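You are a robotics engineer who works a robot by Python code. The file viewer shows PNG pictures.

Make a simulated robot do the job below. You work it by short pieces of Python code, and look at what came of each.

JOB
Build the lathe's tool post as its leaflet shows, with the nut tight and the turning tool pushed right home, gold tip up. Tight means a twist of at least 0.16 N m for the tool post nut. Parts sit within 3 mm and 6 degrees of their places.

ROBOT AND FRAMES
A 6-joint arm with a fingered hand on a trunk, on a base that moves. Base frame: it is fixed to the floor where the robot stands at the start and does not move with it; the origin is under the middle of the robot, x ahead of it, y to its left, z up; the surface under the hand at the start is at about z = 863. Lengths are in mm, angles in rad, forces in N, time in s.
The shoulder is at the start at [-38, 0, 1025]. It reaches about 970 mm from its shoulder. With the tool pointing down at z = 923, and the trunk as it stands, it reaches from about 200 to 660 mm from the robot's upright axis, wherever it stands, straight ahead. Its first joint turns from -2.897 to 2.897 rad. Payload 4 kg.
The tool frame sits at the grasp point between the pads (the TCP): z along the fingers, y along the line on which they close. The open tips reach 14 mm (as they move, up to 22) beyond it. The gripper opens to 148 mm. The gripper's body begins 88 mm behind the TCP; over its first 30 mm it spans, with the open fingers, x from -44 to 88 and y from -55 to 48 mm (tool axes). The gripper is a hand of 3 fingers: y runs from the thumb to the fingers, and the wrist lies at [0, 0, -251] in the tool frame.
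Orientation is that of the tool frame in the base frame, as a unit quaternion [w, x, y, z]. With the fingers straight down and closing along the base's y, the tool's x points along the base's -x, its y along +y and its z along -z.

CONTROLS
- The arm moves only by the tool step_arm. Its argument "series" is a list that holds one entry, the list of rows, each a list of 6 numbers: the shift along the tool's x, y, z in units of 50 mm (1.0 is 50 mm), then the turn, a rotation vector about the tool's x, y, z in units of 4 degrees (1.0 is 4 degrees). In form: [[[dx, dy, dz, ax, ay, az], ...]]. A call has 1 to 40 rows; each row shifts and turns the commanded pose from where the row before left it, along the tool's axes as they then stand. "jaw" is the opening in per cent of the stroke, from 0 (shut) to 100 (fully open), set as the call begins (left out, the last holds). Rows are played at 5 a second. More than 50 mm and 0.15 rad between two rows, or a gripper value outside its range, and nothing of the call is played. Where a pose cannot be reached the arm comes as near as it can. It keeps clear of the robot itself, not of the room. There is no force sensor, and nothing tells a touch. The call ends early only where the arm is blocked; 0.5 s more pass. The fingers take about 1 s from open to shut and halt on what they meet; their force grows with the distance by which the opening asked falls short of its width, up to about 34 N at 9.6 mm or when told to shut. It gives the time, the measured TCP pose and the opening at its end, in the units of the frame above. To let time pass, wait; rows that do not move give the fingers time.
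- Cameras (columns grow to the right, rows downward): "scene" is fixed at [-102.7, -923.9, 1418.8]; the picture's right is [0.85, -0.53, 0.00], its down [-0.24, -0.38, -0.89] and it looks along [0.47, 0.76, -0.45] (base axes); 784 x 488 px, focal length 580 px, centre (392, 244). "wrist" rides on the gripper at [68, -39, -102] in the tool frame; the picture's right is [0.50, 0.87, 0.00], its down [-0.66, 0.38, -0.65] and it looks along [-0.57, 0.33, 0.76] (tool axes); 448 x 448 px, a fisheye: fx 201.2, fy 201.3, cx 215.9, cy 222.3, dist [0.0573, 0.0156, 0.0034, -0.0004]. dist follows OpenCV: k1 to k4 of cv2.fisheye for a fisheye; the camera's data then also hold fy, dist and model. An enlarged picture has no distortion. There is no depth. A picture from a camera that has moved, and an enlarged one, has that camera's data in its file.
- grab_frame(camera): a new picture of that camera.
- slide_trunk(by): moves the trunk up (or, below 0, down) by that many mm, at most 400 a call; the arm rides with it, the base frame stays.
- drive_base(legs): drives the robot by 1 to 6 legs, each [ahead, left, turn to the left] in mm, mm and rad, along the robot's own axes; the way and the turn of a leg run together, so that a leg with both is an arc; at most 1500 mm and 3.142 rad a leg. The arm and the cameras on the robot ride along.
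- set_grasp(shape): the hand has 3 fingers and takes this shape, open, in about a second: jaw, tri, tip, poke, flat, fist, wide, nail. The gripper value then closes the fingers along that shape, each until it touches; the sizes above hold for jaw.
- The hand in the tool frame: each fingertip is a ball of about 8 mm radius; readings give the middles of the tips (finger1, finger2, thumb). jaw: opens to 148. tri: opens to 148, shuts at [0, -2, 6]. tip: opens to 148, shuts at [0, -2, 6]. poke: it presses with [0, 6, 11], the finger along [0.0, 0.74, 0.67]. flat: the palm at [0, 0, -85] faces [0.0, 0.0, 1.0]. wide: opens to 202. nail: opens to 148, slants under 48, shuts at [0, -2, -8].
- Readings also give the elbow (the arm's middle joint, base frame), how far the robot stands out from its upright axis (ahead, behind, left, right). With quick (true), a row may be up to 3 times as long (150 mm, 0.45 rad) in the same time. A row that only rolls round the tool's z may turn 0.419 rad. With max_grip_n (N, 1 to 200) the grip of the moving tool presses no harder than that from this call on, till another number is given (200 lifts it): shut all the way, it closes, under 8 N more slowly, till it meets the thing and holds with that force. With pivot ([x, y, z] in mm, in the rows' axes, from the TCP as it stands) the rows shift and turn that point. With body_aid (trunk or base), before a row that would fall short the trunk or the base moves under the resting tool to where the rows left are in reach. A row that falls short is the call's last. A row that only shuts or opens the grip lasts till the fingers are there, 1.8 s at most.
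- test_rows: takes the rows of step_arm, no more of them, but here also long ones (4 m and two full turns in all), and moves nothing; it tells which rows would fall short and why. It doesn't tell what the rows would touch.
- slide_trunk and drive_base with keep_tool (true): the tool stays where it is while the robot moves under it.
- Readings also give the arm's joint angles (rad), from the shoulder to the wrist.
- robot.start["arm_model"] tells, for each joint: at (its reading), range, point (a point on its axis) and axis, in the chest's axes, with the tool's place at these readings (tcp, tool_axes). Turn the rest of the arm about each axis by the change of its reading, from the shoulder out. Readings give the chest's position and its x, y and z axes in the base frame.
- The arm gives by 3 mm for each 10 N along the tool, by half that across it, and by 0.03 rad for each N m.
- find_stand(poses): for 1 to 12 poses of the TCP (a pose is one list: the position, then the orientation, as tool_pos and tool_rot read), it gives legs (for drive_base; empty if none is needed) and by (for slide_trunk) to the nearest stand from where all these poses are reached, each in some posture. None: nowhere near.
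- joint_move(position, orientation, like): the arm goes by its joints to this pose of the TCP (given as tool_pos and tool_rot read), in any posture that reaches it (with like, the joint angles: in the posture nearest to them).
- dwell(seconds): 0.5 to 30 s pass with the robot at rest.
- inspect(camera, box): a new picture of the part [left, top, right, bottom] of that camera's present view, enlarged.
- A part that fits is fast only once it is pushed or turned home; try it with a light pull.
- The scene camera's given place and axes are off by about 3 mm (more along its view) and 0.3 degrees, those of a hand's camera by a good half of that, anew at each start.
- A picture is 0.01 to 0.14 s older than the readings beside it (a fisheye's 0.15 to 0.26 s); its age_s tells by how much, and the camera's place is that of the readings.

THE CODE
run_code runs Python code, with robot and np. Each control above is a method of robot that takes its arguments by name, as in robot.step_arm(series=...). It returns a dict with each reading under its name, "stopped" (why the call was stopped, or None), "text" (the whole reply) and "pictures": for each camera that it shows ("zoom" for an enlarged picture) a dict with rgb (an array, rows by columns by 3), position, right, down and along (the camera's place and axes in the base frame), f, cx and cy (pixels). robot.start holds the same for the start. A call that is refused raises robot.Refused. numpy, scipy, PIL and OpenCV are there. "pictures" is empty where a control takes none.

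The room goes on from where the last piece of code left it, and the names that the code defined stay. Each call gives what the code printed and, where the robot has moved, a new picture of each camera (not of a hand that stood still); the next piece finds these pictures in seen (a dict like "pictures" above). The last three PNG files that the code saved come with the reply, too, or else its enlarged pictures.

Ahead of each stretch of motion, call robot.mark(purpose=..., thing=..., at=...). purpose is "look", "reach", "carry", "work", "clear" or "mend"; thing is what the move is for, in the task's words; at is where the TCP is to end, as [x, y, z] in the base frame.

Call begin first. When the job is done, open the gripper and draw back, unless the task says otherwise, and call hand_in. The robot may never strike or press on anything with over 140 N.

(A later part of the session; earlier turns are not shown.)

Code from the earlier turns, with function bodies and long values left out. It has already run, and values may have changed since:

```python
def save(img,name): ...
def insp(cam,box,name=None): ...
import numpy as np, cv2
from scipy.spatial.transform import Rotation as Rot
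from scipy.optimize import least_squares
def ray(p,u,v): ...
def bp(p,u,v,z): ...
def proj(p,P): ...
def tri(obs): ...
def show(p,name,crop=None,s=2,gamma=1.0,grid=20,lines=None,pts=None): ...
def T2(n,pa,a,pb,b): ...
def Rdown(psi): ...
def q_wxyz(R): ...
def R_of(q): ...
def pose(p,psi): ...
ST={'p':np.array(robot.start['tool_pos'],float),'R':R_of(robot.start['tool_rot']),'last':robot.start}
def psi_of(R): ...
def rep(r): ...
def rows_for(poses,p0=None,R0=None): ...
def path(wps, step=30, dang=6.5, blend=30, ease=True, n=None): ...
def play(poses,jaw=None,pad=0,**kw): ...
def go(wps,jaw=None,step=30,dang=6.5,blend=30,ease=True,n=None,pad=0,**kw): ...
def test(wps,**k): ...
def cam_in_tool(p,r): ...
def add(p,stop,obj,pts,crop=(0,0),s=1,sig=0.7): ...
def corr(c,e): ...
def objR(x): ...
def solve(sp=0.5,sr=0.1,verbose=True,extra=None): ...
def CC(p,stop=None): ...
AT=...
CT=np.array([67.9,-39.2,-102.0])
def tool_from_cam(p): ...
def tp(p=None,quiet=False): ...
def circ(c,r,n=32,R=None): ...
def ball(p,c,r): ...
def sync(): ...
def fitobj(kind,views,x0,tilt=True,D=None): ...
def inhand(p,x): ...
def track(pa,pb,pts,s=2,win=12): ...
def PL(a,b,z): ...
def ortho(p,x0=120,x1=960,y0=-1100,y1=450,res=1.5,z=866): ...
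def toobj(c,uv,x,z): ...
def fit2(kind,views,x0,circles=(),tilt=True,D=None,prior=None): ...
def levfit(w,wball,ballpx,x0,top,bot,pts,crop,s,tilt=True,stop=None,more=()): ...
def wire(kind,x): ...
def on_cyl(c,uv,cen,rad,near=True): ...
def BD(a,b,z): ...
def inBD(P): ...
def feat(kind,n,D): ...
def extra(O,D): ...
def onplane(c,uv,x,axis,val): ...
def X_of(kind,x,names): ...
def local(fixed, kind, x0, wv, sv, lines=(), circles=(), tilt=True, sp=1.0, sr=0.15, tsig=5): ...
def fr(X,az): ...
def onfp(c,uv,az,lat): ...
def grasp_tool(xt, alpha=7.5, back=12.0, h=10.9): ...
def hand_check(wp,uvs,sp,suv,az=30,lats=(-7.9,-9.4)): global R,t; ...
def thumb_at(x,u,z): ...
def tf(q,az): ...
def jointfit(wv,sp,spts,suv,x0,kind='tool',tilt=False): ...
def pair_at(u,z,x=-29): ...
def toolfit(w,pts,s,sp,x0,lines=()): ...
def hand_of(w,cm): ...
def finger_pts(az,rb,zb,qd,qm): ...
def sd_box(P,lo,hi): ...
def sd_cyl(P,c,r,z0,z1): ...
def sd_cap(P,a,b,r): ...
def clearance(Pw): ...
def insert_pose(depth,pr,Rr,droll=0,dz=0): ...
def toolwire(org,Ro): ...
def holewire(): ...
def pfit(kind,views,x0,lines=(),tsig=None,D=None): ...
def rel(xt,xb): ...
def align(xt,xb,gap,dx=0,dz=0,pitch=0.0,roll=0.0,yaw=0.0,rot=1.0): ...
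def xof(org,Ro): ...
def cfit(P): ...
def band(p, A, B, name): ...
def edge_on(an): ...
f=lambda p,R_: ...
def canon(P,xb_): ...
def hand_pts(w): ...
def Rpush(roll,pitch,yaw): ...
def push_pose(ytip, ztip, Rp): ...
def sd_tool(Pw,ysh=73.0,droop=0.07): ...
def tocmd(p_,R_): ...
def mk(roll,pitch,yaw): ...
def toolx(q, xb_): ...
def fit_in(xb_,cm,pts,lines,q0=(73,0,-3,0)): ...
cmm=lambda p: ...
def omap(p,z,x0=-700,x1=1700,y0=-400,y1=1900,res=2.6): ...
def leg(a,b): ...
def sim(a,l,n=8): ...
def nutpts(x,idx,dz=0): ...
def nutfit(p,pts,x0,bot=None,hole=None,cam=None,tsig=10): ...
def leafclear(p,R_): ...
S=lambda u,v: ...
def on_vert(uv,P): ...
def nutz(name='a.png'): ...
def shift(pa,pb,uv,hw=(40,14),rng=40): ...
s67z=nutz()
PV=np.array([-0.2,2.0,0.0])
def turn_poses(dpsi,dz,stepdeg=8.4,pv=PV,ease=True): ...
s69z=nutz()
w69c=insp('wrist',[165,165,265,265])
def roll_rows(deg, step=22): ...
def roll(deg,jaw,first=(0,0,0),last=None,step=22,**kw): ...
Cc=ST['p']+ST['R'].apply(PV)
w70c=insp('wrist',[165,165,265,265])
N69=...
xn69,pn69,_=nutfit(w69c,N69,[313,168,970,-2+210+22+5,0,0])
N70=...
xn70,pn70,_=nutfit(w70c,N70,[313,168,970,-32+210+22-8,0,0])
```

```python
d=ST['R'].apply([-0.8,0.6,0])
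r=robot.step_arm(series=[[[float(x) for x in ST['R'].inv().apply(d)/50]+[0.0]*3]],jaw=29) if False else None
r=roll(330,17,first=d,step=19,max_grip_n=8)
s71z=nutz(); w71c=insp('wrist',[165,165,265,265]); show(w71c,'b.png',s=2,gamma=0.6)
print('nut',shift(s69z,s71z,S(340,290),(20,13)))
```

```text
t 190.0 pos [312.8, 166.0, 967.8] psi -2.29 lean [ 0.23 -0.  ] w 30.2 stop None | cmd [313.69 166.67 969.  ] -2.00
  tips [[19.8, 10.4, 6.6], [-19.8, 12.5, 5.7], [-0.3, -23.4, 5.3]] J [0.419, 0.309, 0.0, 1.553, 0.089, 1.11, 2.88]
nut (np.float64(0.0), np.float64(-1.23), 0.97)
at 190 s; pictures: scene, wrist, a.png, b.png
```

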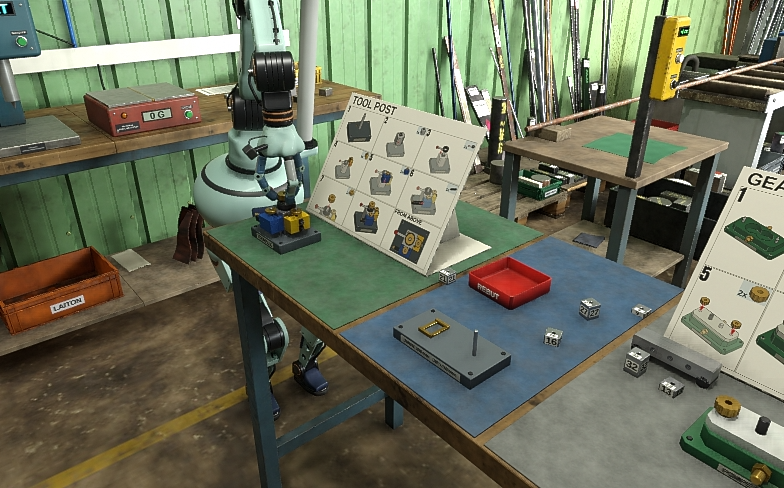

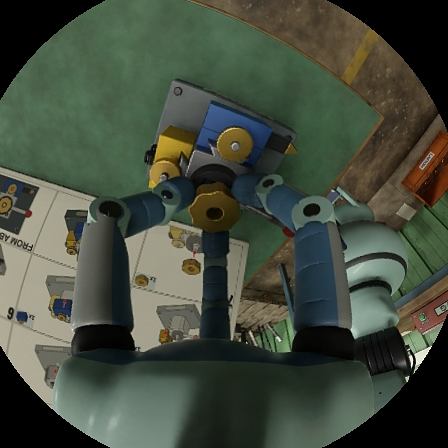

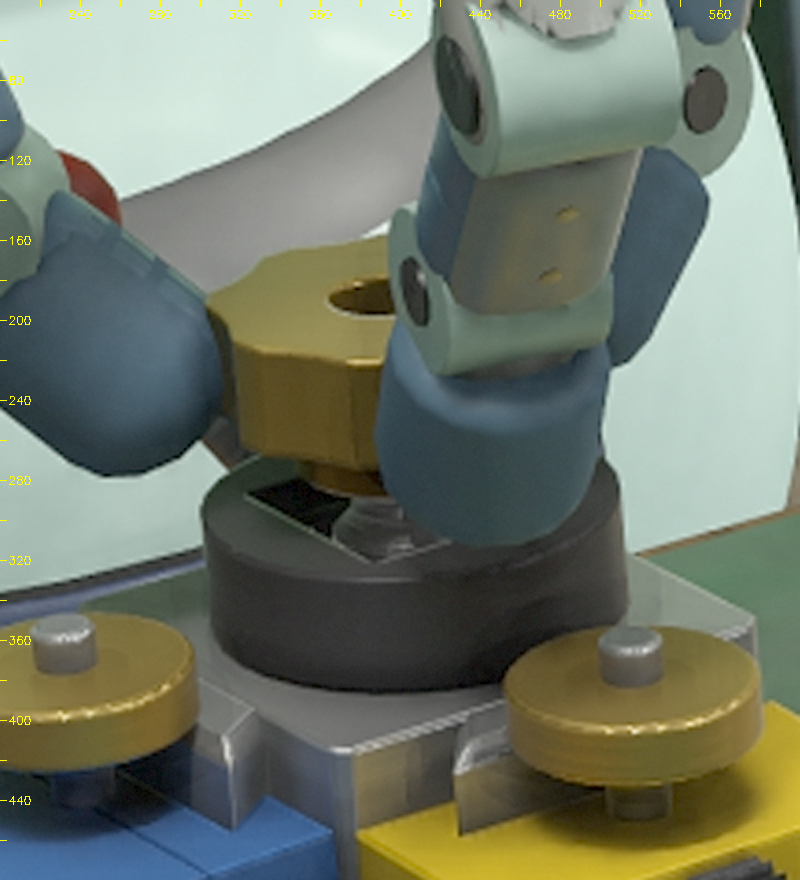

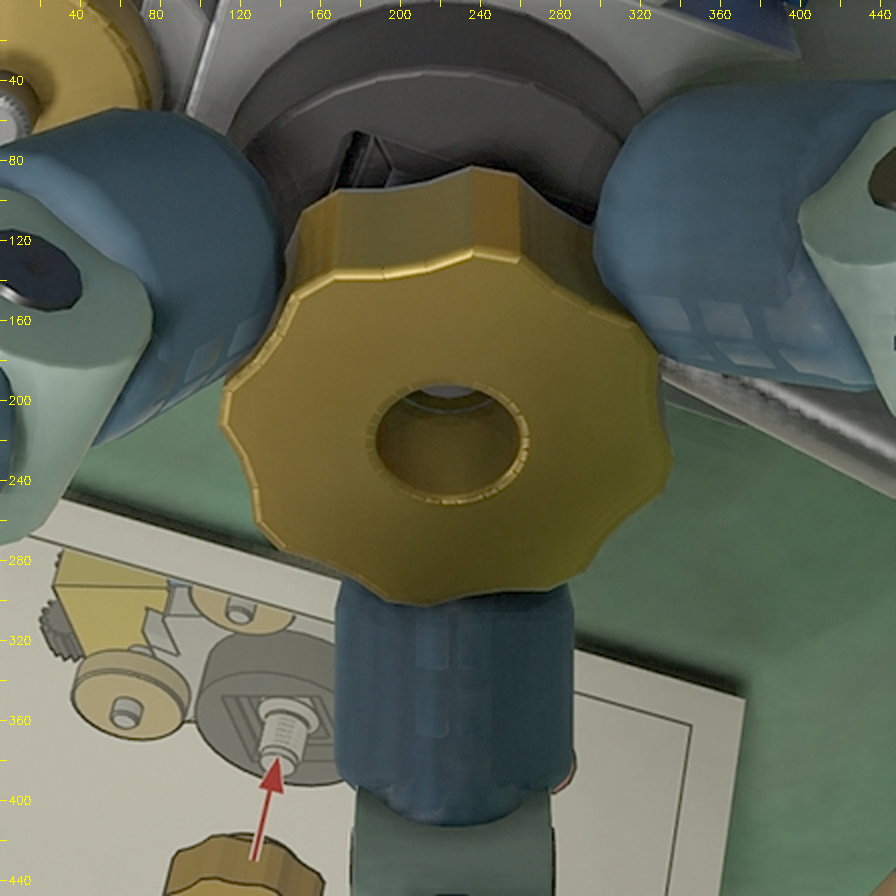

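```python
r=roll(-330,29,first=np.array([0,0,0.0]))
r=roll(330,17,first=np.array([0,0,-0.5]),step=19)
s72z=nutz(); w72c=insp('wrist',[165,165,265,265]); show(w72c,'b.png',s=2,gamma=0.6)
print('nut',shift(s71z,s72z,S(340,302),(20,13)))
```

```text
t 194.5 pos [312.8, 166.2, 967.8] psi -31.94 lean [0.43 0.24] w 42.9 stop None | cmd [313.69 166.67 969.  ] -32.00
  tips [[26.0, 15.0, 5.7], [-24.7, 14.5, 6.3], [-0.1, -29.2, 5.9]] J [0.419, 0.311, 0.0, 1.548, 0.093, 1.115, -2.89]
t 199.5 pos [313.8, 166.7, 966.9] psi -2.41 lean [0.12 0.23] w 30.9 stop None | cmd [313.69 166.67 968.5 ] -2.00
  tips [[18.3, 10.9, 6.2], [-19.7, 11.7, 4.9], [-0.3, -22.5, 5.4]] J [0.417, 0.312, 0.0, 1.552, 0.086, 1.11, 2.882]
nut (np.float64(0.2), np.float64(-1.37), 0.98)
at 200 s; pictures: scene, wrist, a.png, b.png
```

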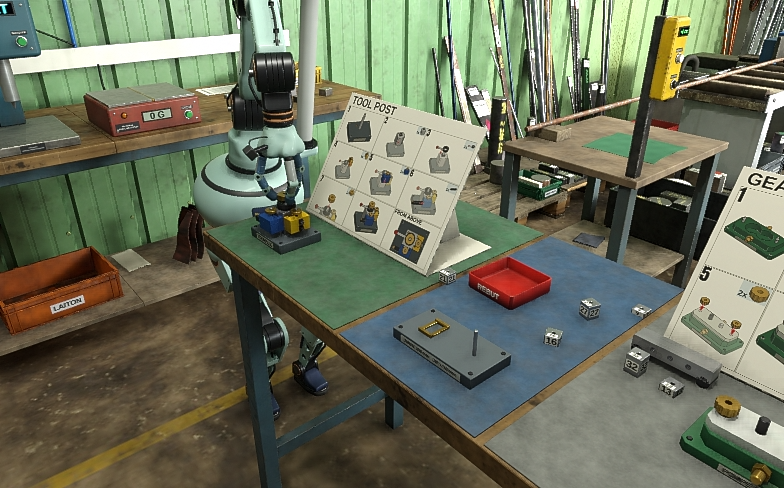

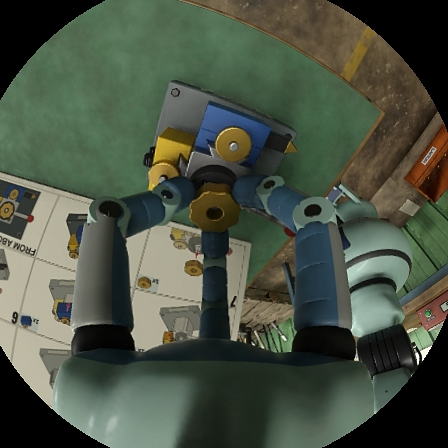

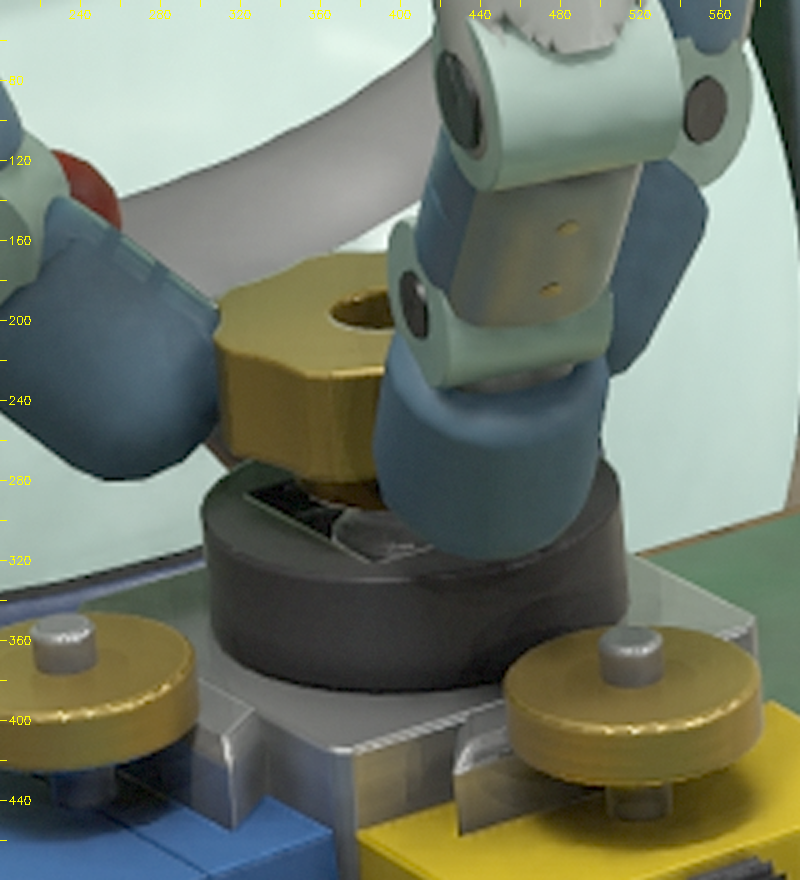

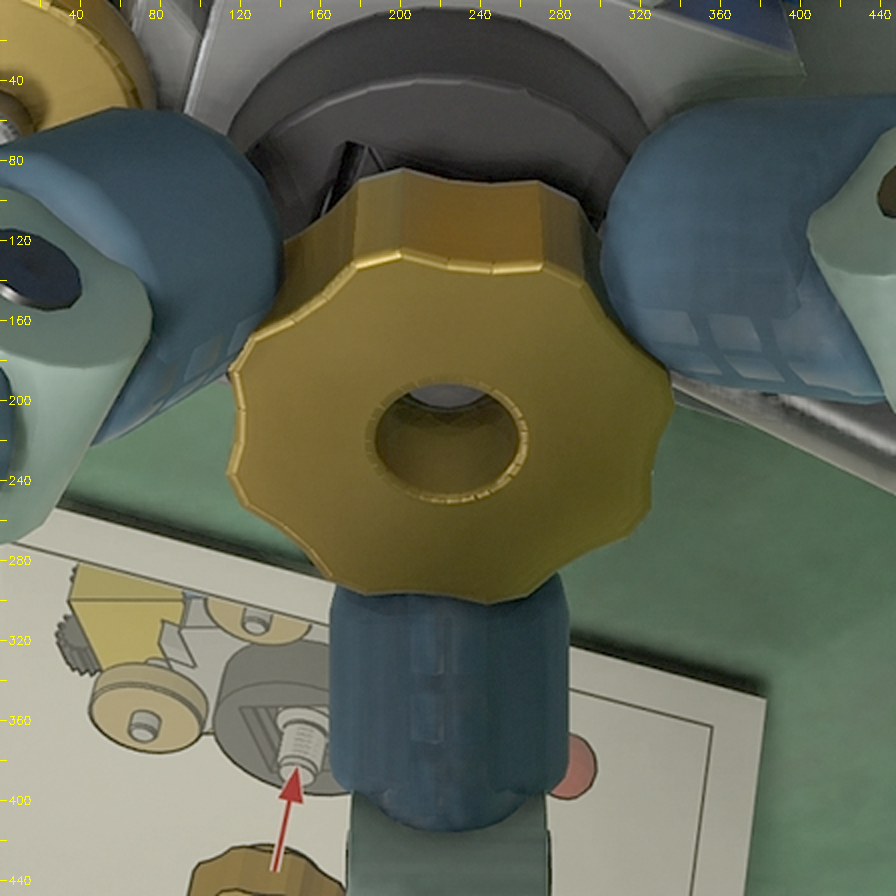

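```python
r=roll(-330,29,first=np.array([0,0,0.3]))
r=roll(330,17,first=np.array([0,0,-0.5]),step=19)
s73z=nutz(); w73c=insp('wrist',[165,165,265,265]); show(w73c,'b.png',s=2,gamma=0.6)
print('nut',shift(s72z,s73z,S(340,315),(20,13)))
```

```text
t 204.0 pos [313.3, 168.4, 968.7] psi -32.16 lean [0.17 0.19] w 42.3 stop None | cmd [313.69 166.67 968.8 ] -32.00
  tips [[26.0, 15.2, 6.3], [-24.8, 13.2, 6.3], [0.1, -28.9, 6.3]] J [0.417, 0.309, 0.0, 1.55, 0.087, 1.114, -2.883]
t 209.0 pos [312.5, 166.1, 965.1] psi -2.29 lean [ 0.46 -0.01] w 30.5 stop None | cmd [313.69 166.67 968.3 ] -2.00
  tips [[19.1, 11.4, 6.5], [-18.7, 11.7, 4.6], [0.0, -22.2, 5.7]] J [0.419, 0.311, 0.0, 1.552, 0.093, 1.11, 2.875]
nut (np.float64(0.2), np.float64(-1.35), 0.98)
at 209 s; pictures: scene, wrist, a.png, b.png
```

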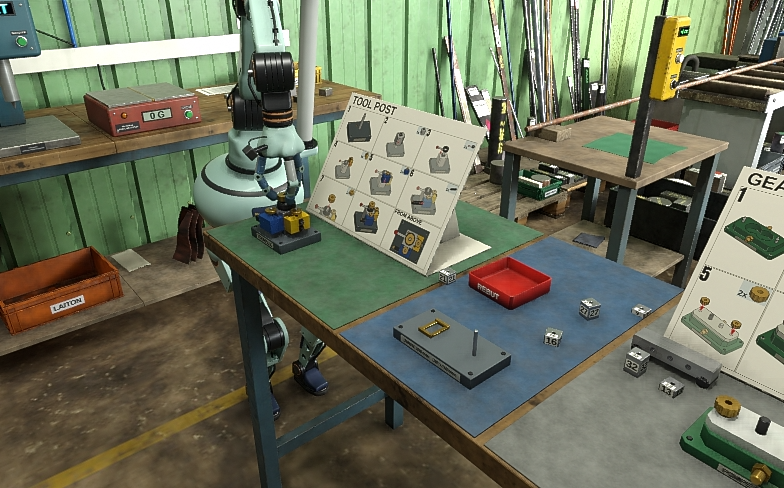

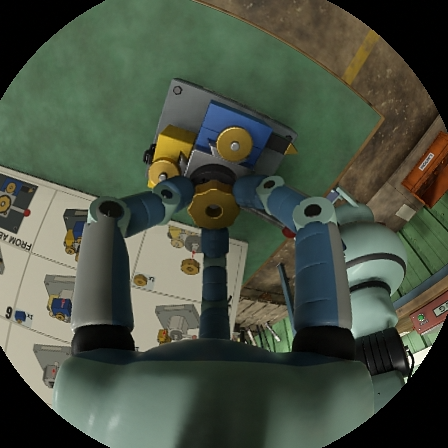

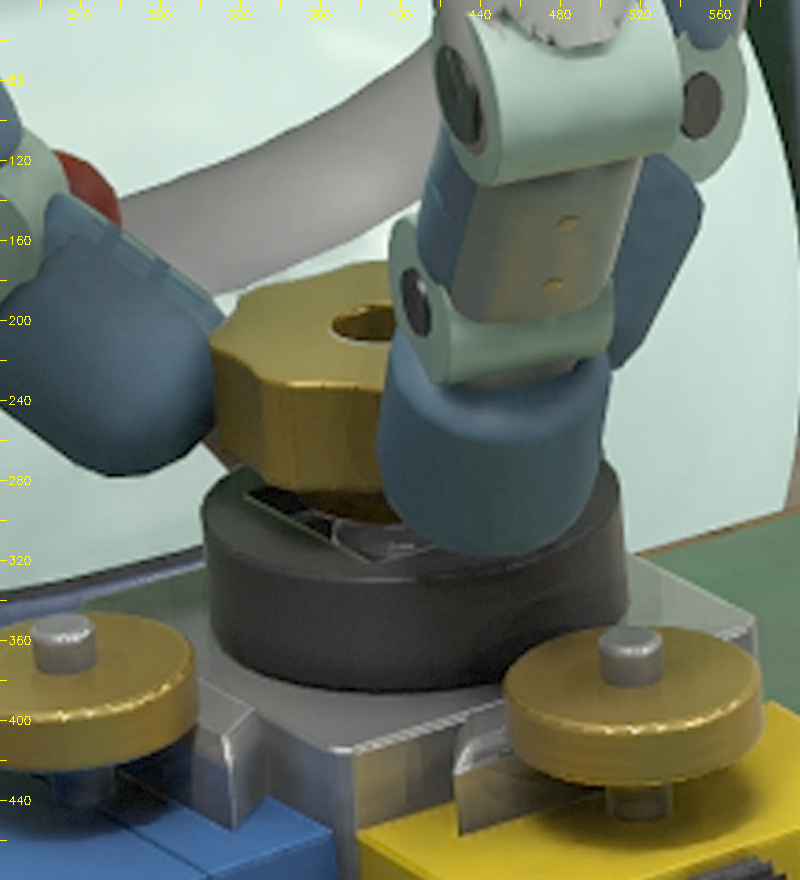

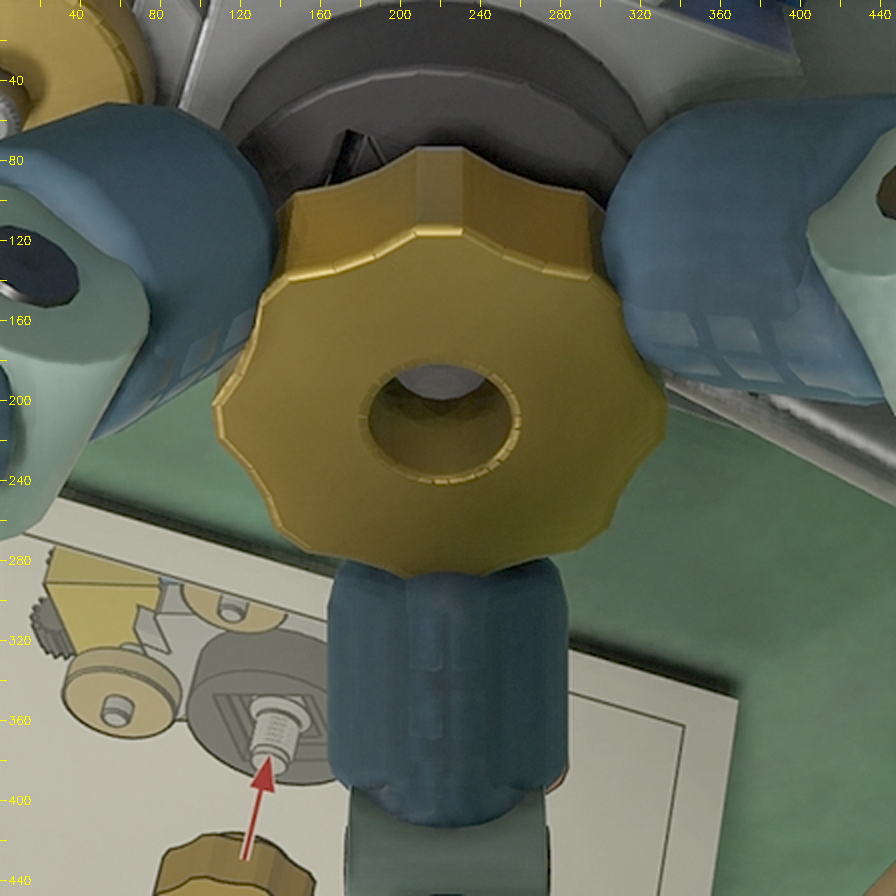

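```python
r=roll(-330,29,first=np.array([0,0,0.4]))
w74o=insp('wrist',[165,165,265,265]); show(w74o,'c.png',s=2,gamma=0.6)
r=robot.step_arm(series=[[[0,0,0.026,0,0,0]]]) if False else None
r=roll(330,17,first=np.array([0,0,-1.3]),step=14)
s74z=nutz(); w74c=insp('wrist',[165,165,265,265]); show(w74c,'b.png',s=2,gamma=0.6)
print('nut',shift(s73z,s74z,S(340,328),(20,13)))
```

```text
t 213.5 pos [312.1, 166.0, 967.9] psi -31.69 lean [0.17 0.19] w 42.5 stop None | cmd [313.69 166.67 968.7 ] -32.00
  tips [[24.8, 14.9, 5.8], [-24.5, 14.9, 5.3], [-0.3, -29.4, 5.4]] J [0.417, 0.312, 0.0, 1.548, 0.087, 1.115, -2.889]
t 219.1 pos [313.0, 164.8, 966.3] psi -1.95 lean [ 0.23 -0.12] w 31.8 stop None | cmd [313.69 166.67 967.4 ] -2.00
  tips [[21.6, 10.1, 5.0], [-21.5, 8.6, 5.1], [1.0, -21.8, 4.5]] J [0.419, 0.309, 0.0, 1.555, 0.091, 1.105, 2.871]
nut (np.float64(0.0), np.float64(-0.71), 0.98)
at 219 s; pictures: scene, wrist, c.png, a.png, b.png
```

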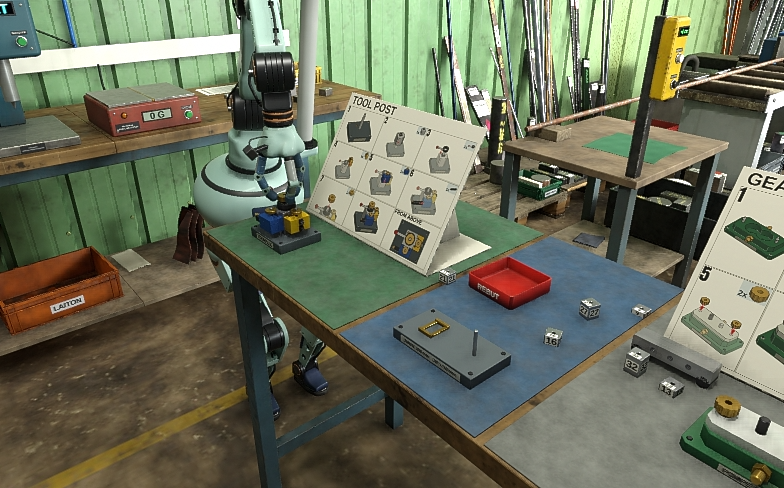

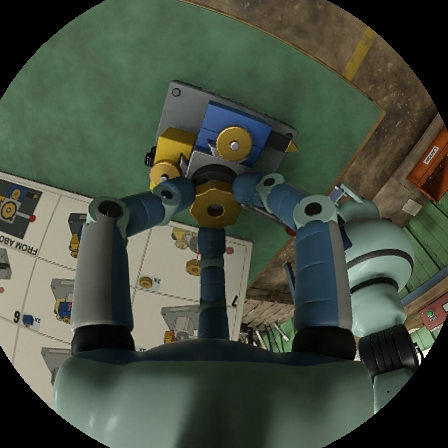

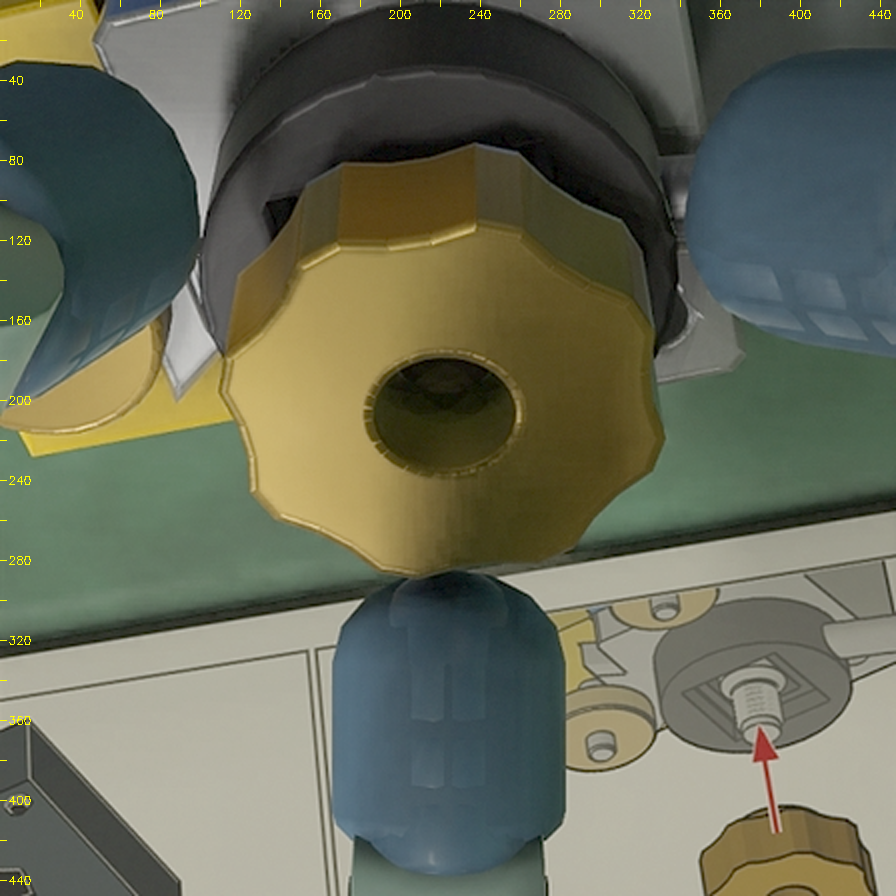

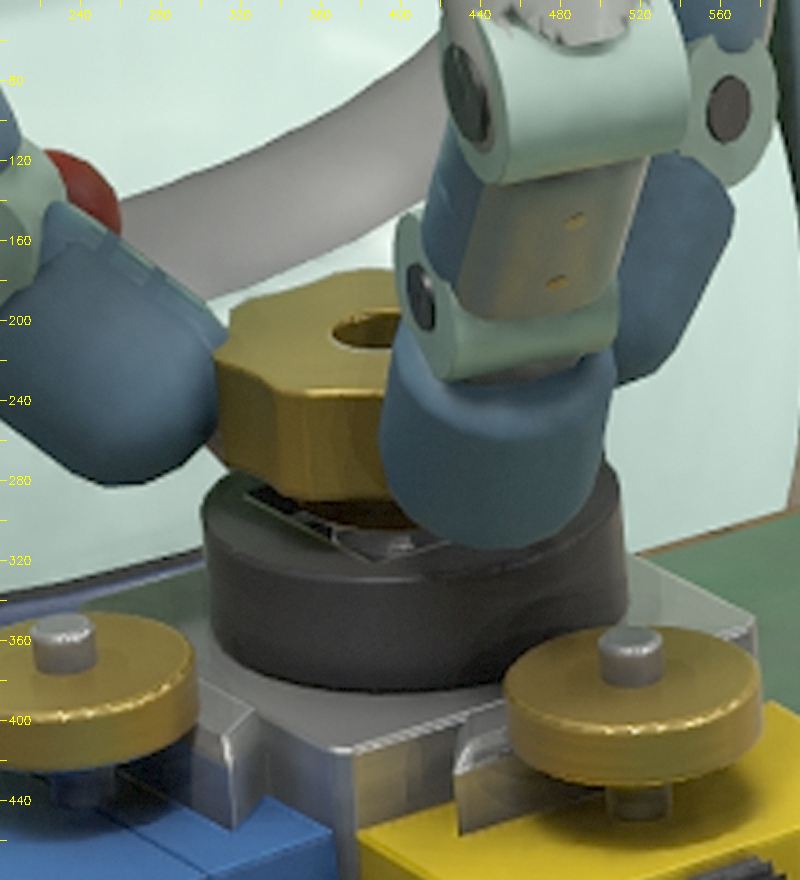

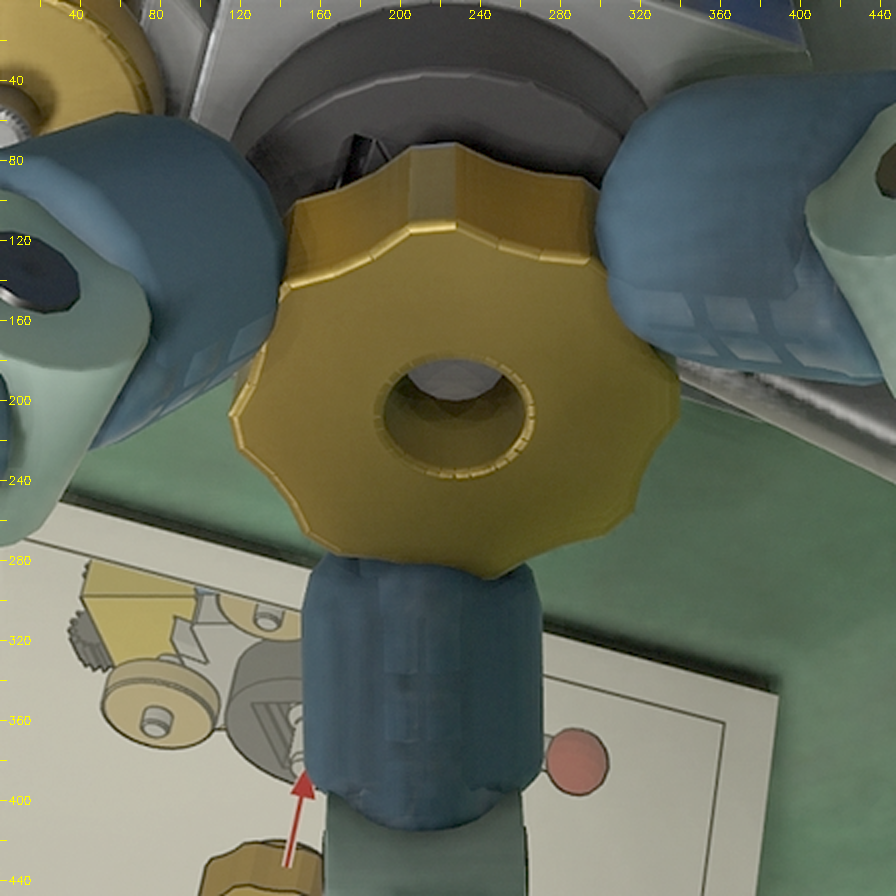

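```python
r=roll(-36,29,first=np.array([0,0,0.0]),last=np.array([0,0,-2.2]),step=18)
w75o=insp('wrist',[165,165,265,265]); show(w75o,'c.png',s=2,gamma=0.6)
s75z=nutz()
```

```text
t 221.0 pos [313.6, 165.9, 963.6] psi 34.19 lean [0.19 0.18] w 42.5 stop None | cmd [313.69 166.67 965.2 ] 34.00
  tips [[25.5, 14.6, 5.8], [-25.3, 13.9, 5.8], [0.1, -29.2, 5.9]] J [0.419, 0.312, 0.0, 1.559, 0.089, 1.105, 2.243]
at 221 s; pictures: scene, wrist, c.png, a.png
```

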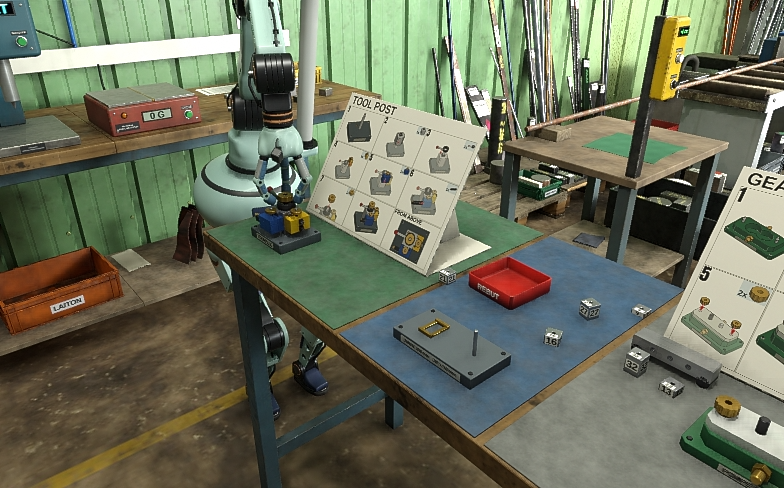

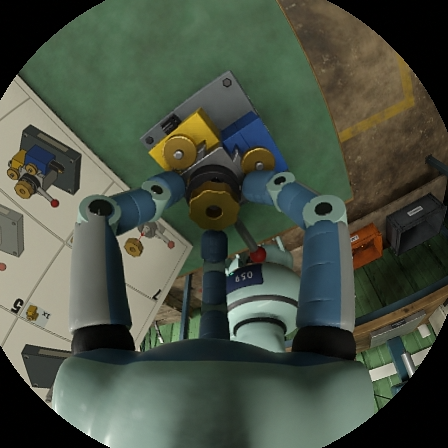

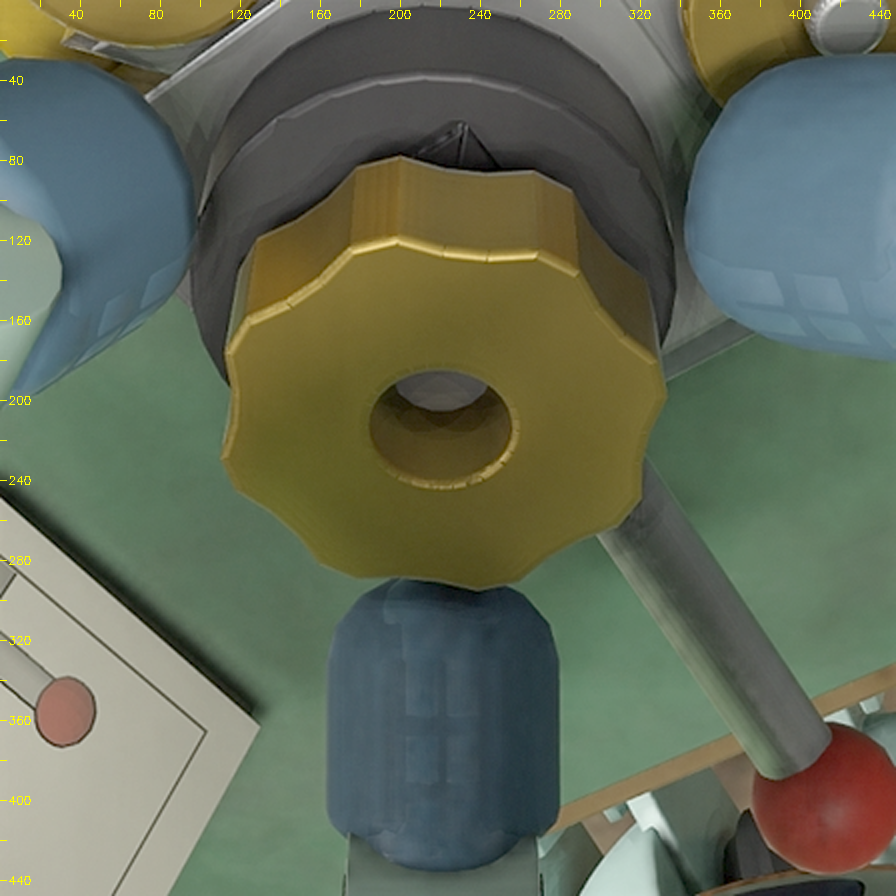

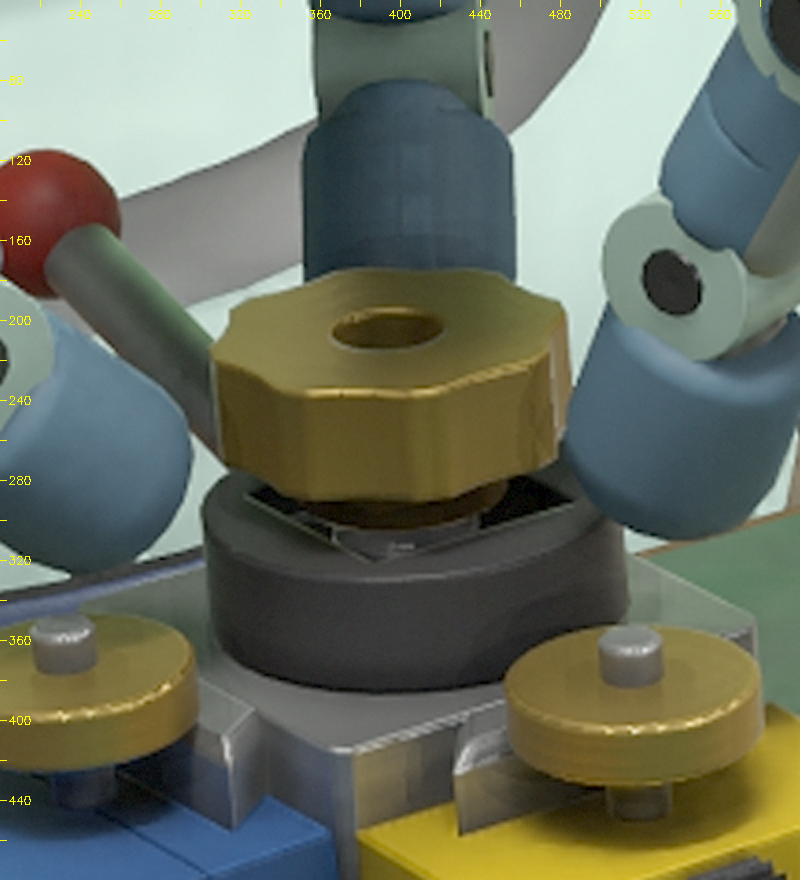

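```python
r=roll(30,14,first=np.array([0,0,0.0]),step=6,max_grip_n=16)
robot.dwell(seconds=0.5)
w76c=insp('wrist',[165,165,265,265]); show(w76c,'b.png',s=2,gamma=0.6)
w76L=insp('wrist',[20,150,120,260]); w76T=insp('wrist',[130,60,290,180]); w76R=insp('wrist',[300,60,420,200])
s76z=nutz()
```

```text
t 223.5 pos [312.7, 166.5, 963.2] psi 4.24 lean [0.23 0.01] w 30.0 stop None | cmd [313.69 166.67 965.2 ] 4.00
  tips [[19.7, 7.6, 4.5], [-17.3, 12.8, 4.3], [-0.7, -22.0, 5.2]] J [0.417, 0.314, 0.0, 1.557, 0.089, 1.101, 2.766]
at 224 s; pictures: scene, wrist, b.png, a.png
```

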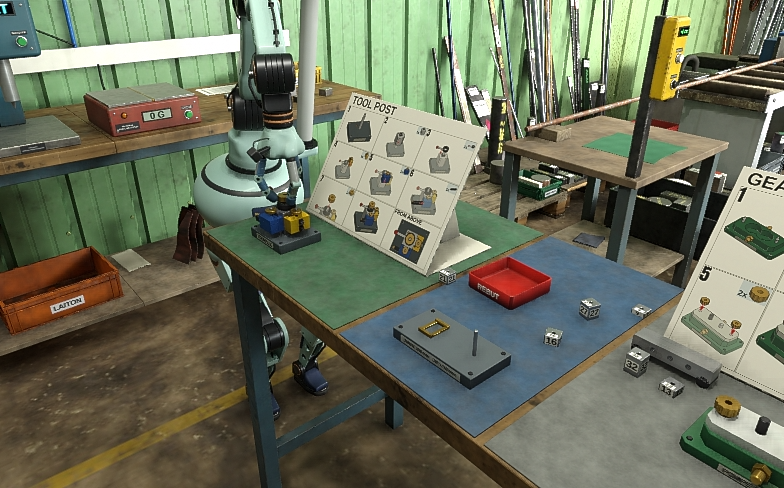

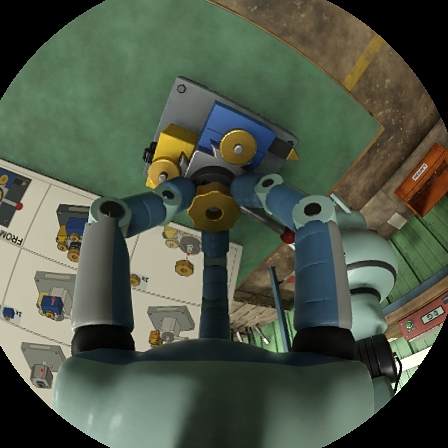

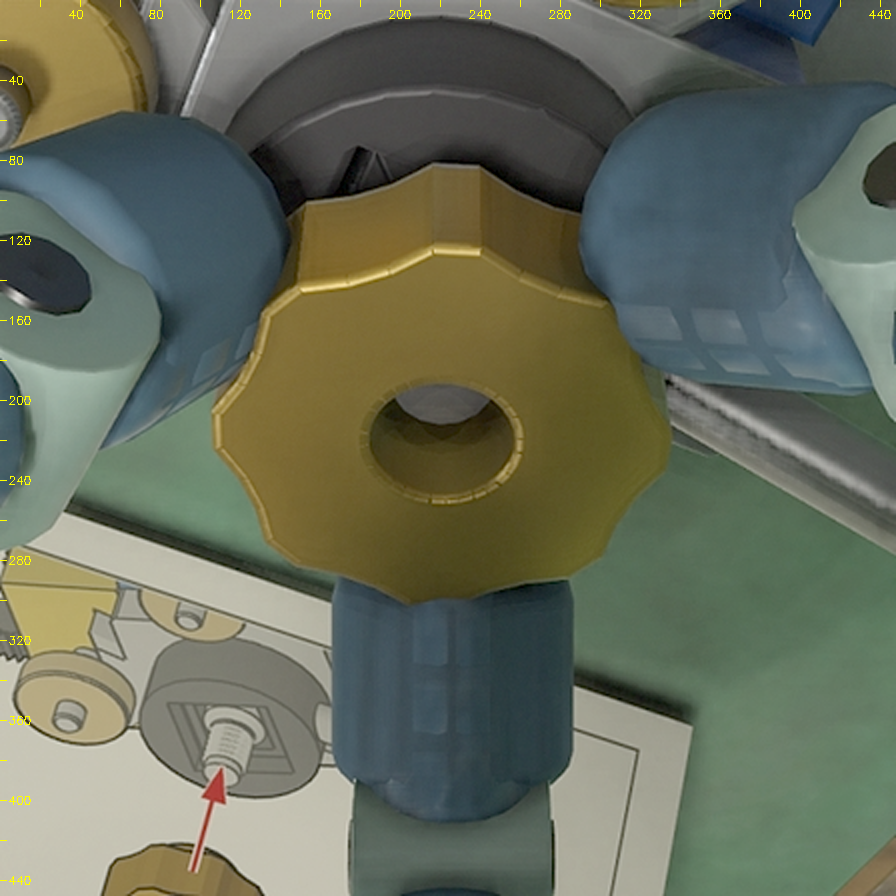

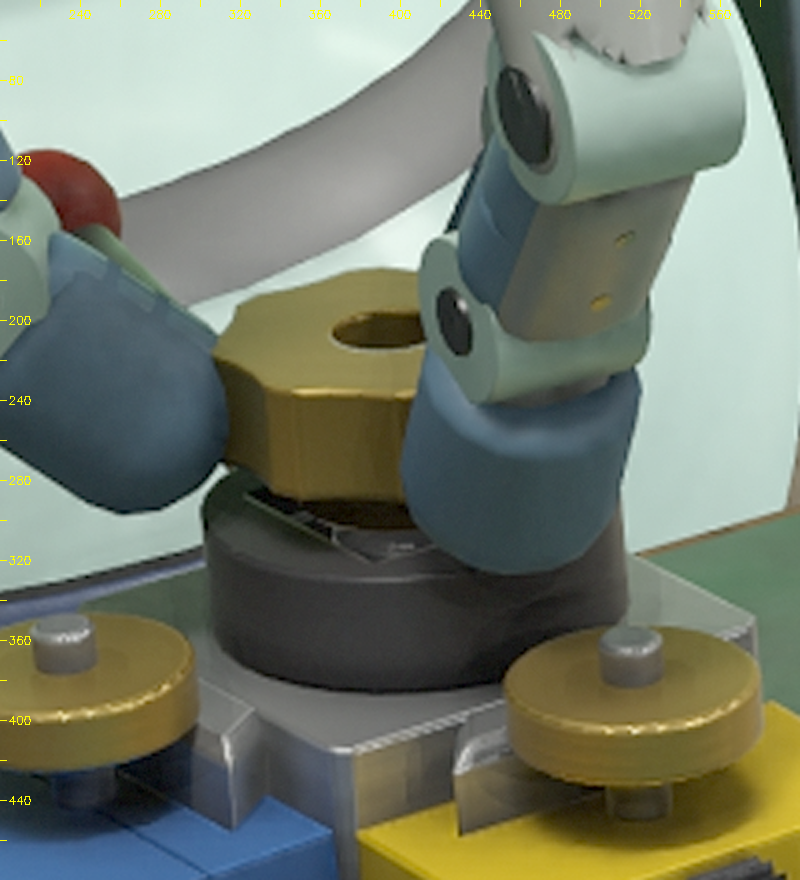

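```python
r=robot.step_arm(series=[[[0.0]*6]*2],jaw=29); rep(r)
robot.dwell(seconds=0.5)
w77c=insp('wrist',[165,165,265,265]); show(w77c,'b.png',s=2,gamma=0.6)
w77L=insp('wrist',[20,150,120,260]); w77T=insp('wrist',[130,60,290,180]); w77R=insp('wrist',[300,60,420,200])
s77z=nutz()
def feats(pa,pb,n=60):
    ga=cv2.cvtColor(pa['rgb'],cv2.COLOR_RGB2GRAY); gb=cv2.cvtColor(pb['rgb'],cv2.COLOR_RGB2GRAY)
    p0=cv2.goodFeaturesToTrack(ga,n,0.03,12); p1,st_,er=cv2.calcOpticalFlowPyrLK(ga,gb,p0,None,winSize=(21,21),maxLevel=3); pb_,_,_=cv2.calcOpticalFlowPyrLK(gb,ga,p1,None,winSize=(21,21),maxLevel=3)
    ok=(st_.ravel()==1)&(np.linalg.norm((pb_-p0).reshape(-1,2),axis=1)<0.3)
    return p0.reshape(-1,2)[ok]+0.5,p1.reshape(-1,2)[ok]+0.5
im=[]
for a,b in [(w76L,w77L),(w76T,w77T),(w76R,w77R)]:
    A_,B_=feats(a,b); c_=b['rgb'].copy()
    for p_,q_ in zip(A_,B_): cv2.line(c_,tuple(p_.astype(int)),tuple((p_+(q_-p_)*5).astype(int)),(255,0,255),1); cv2.circle(c_,tuple(p_.astype(int)),2,(255,255,0),1)
    im.append(c_)
save(np.hstack(im),'c.png')
```

```text
t 225.2 pos [312.7, 166.5, 963.2] psi 3.67 lean [0.34 0.13] w 42.6 stop None | cmd [313.69 166.67 965.2 ] 4.00
  tips [[24.0, 14.9, 6.6], [-23.7, 14.2, 6.1], [-0.2, -29.1, 5.6]] J [0.417, 0.314, 0.0, 1.557, 0.089, 1.101, 2.773]
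at 226 s; pictures: scene, wrist, b.png, a.png, c.png
```

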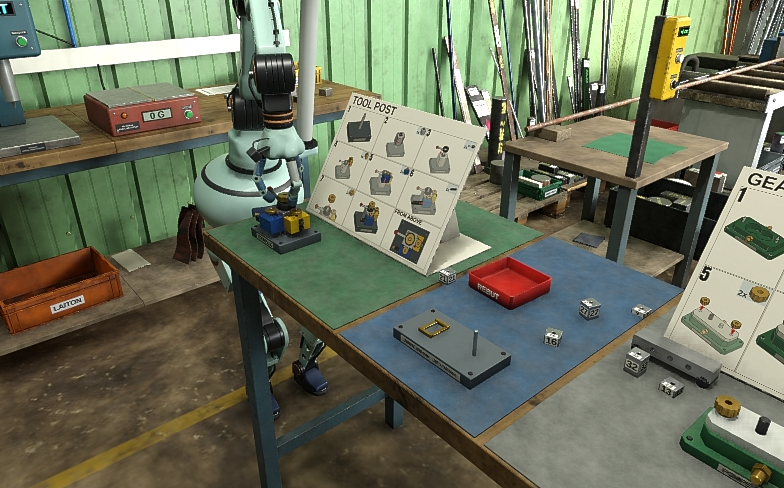

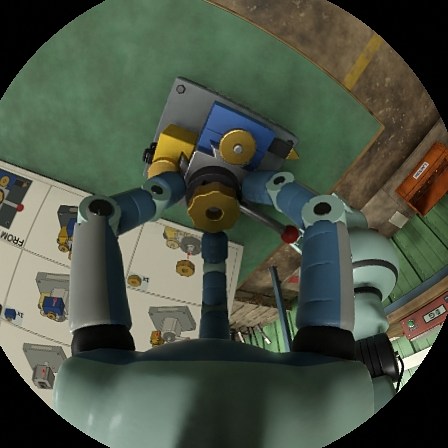

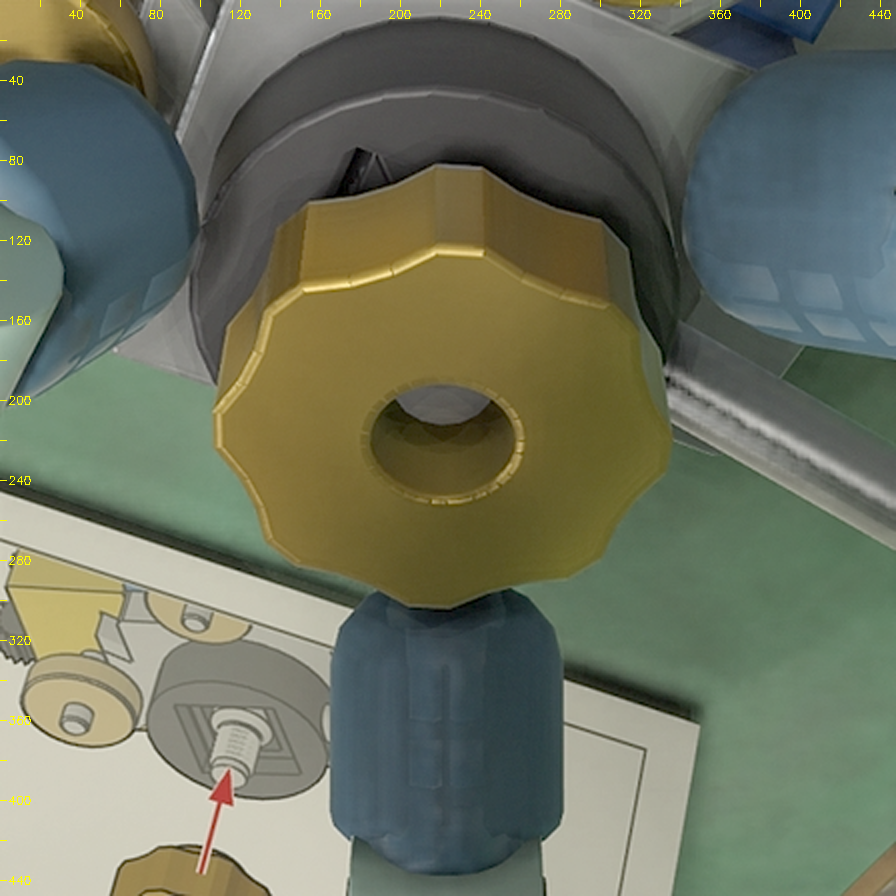

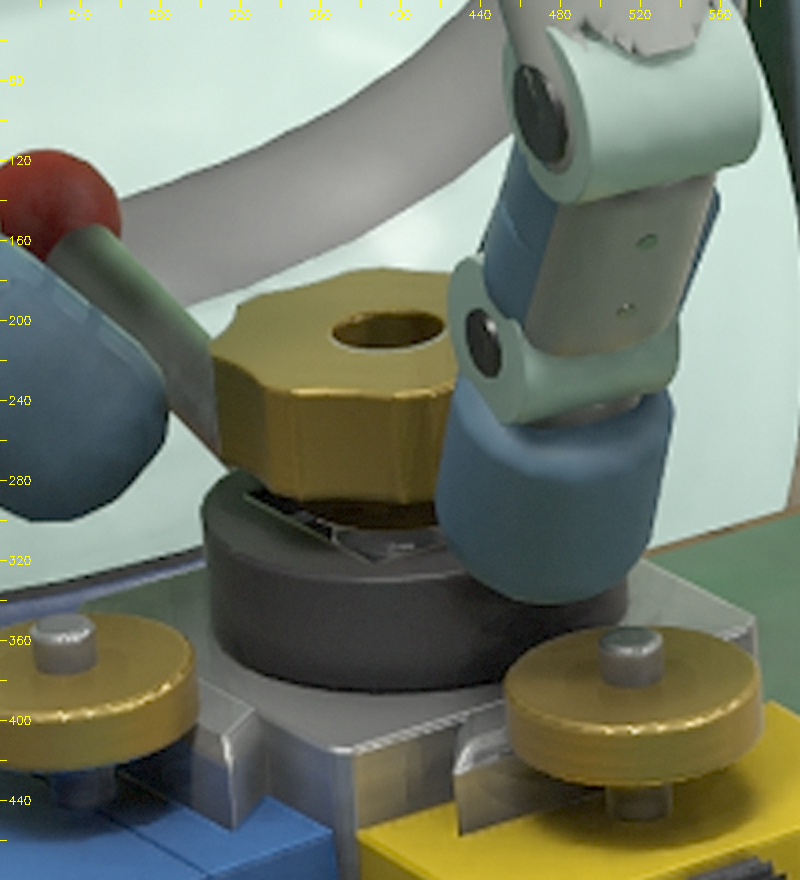

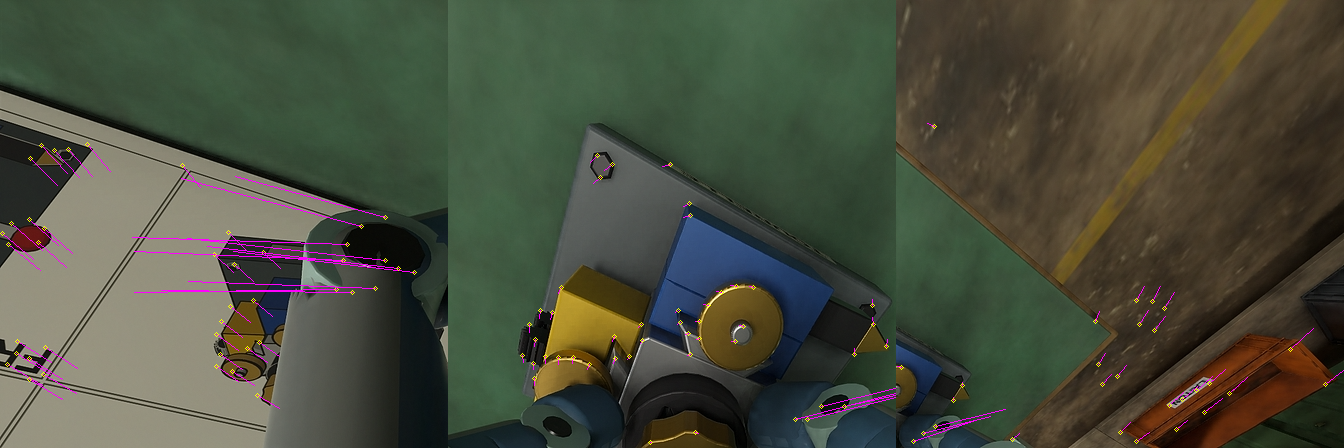

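```python
def dirs(p,uv):
    A=np.array([p['right'],p['down'],p['along']],float).T
    d=np.c_[(uv[:,0]-p['cx'])/p['f'],(uv[:,1]-p['cy'])/p['f'],np.ones(len(uv))]; d/=np.linalg.norm(d,axis=1)[:,None]
    return d@AT.T   # tool axes
t76,R76=tool_from_cam(w76c); D0=[];D1=[];RG=[]
for a,b,kind in [(w76L,w77L,'leaf'),(w76T,w77T,'post'),(w76R,w77R,'floor'),(w76c,w77c,'leaf')]:
    A_,B_=feats(a,b,120); k=np.linalg.norm(B_-A_,axis=1)<7
    if kind=='floor': k&=A_[:,0]>190
    if a is w76c: k&=(A_[:,1]>290)&((A_[:,0]<160)|(A_[:,0]>300))
    d0=dirs(a,A_[k]); D0.append(d0); D1.append(dirs(b,B_[k])); dw=R76.apply(d0); cpos=np.array(a['position'])
    if kind=='leaf':
        n=np.cross([468-410,-136-293,0],[562-410,314-293,1128-865]); rg=(np.array([410,293,865])-cpos)@n/(dw@n)
    else: rg=((930 if kind=='post' else 100)-cpos[2])/dw[:,2]
    RG.append(rg)
D0=np.vstack(D0);D1=np.vstack(D1);RG=np.concatenate(RG); Xs=D0*RG[:,None]+CT
def res(q):
    Y=Rot.from_rotvec(q[:3]).inv().apply(Xs-q[3:])-CT; Y/=np.linalg.norm(Y,axis=1)[:,None]; return (Y-D1).ravel()*900
s=least_squares(res,np.zeros(6),loss='soft_l1',f_scale=0.3); print(len(Xs),'rot',s.x[:3].round(5).tolist(),'shift',s.x[3:],'median res',np.median(np.abs(res(s.x))))
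print('twist held at rest: %.2f N m'%(s.x[2]/0.03))
```

```text
120 rot [-0.00026, 0.0002, 0.00836] shift [ 0.01 -0.11 -0.  ] median res 0.07818908158355176
twist held at rest: 0.28 N m
at 226 s; pictures: none, as the robot has not moved
```

```python
s78=insp('scene',[345,196,388,240]); show(s78,'a.png',s=2,gamma=0.7,crop=[150,0,634,488])
```

```text
at 226 s; pictures: a.png
```

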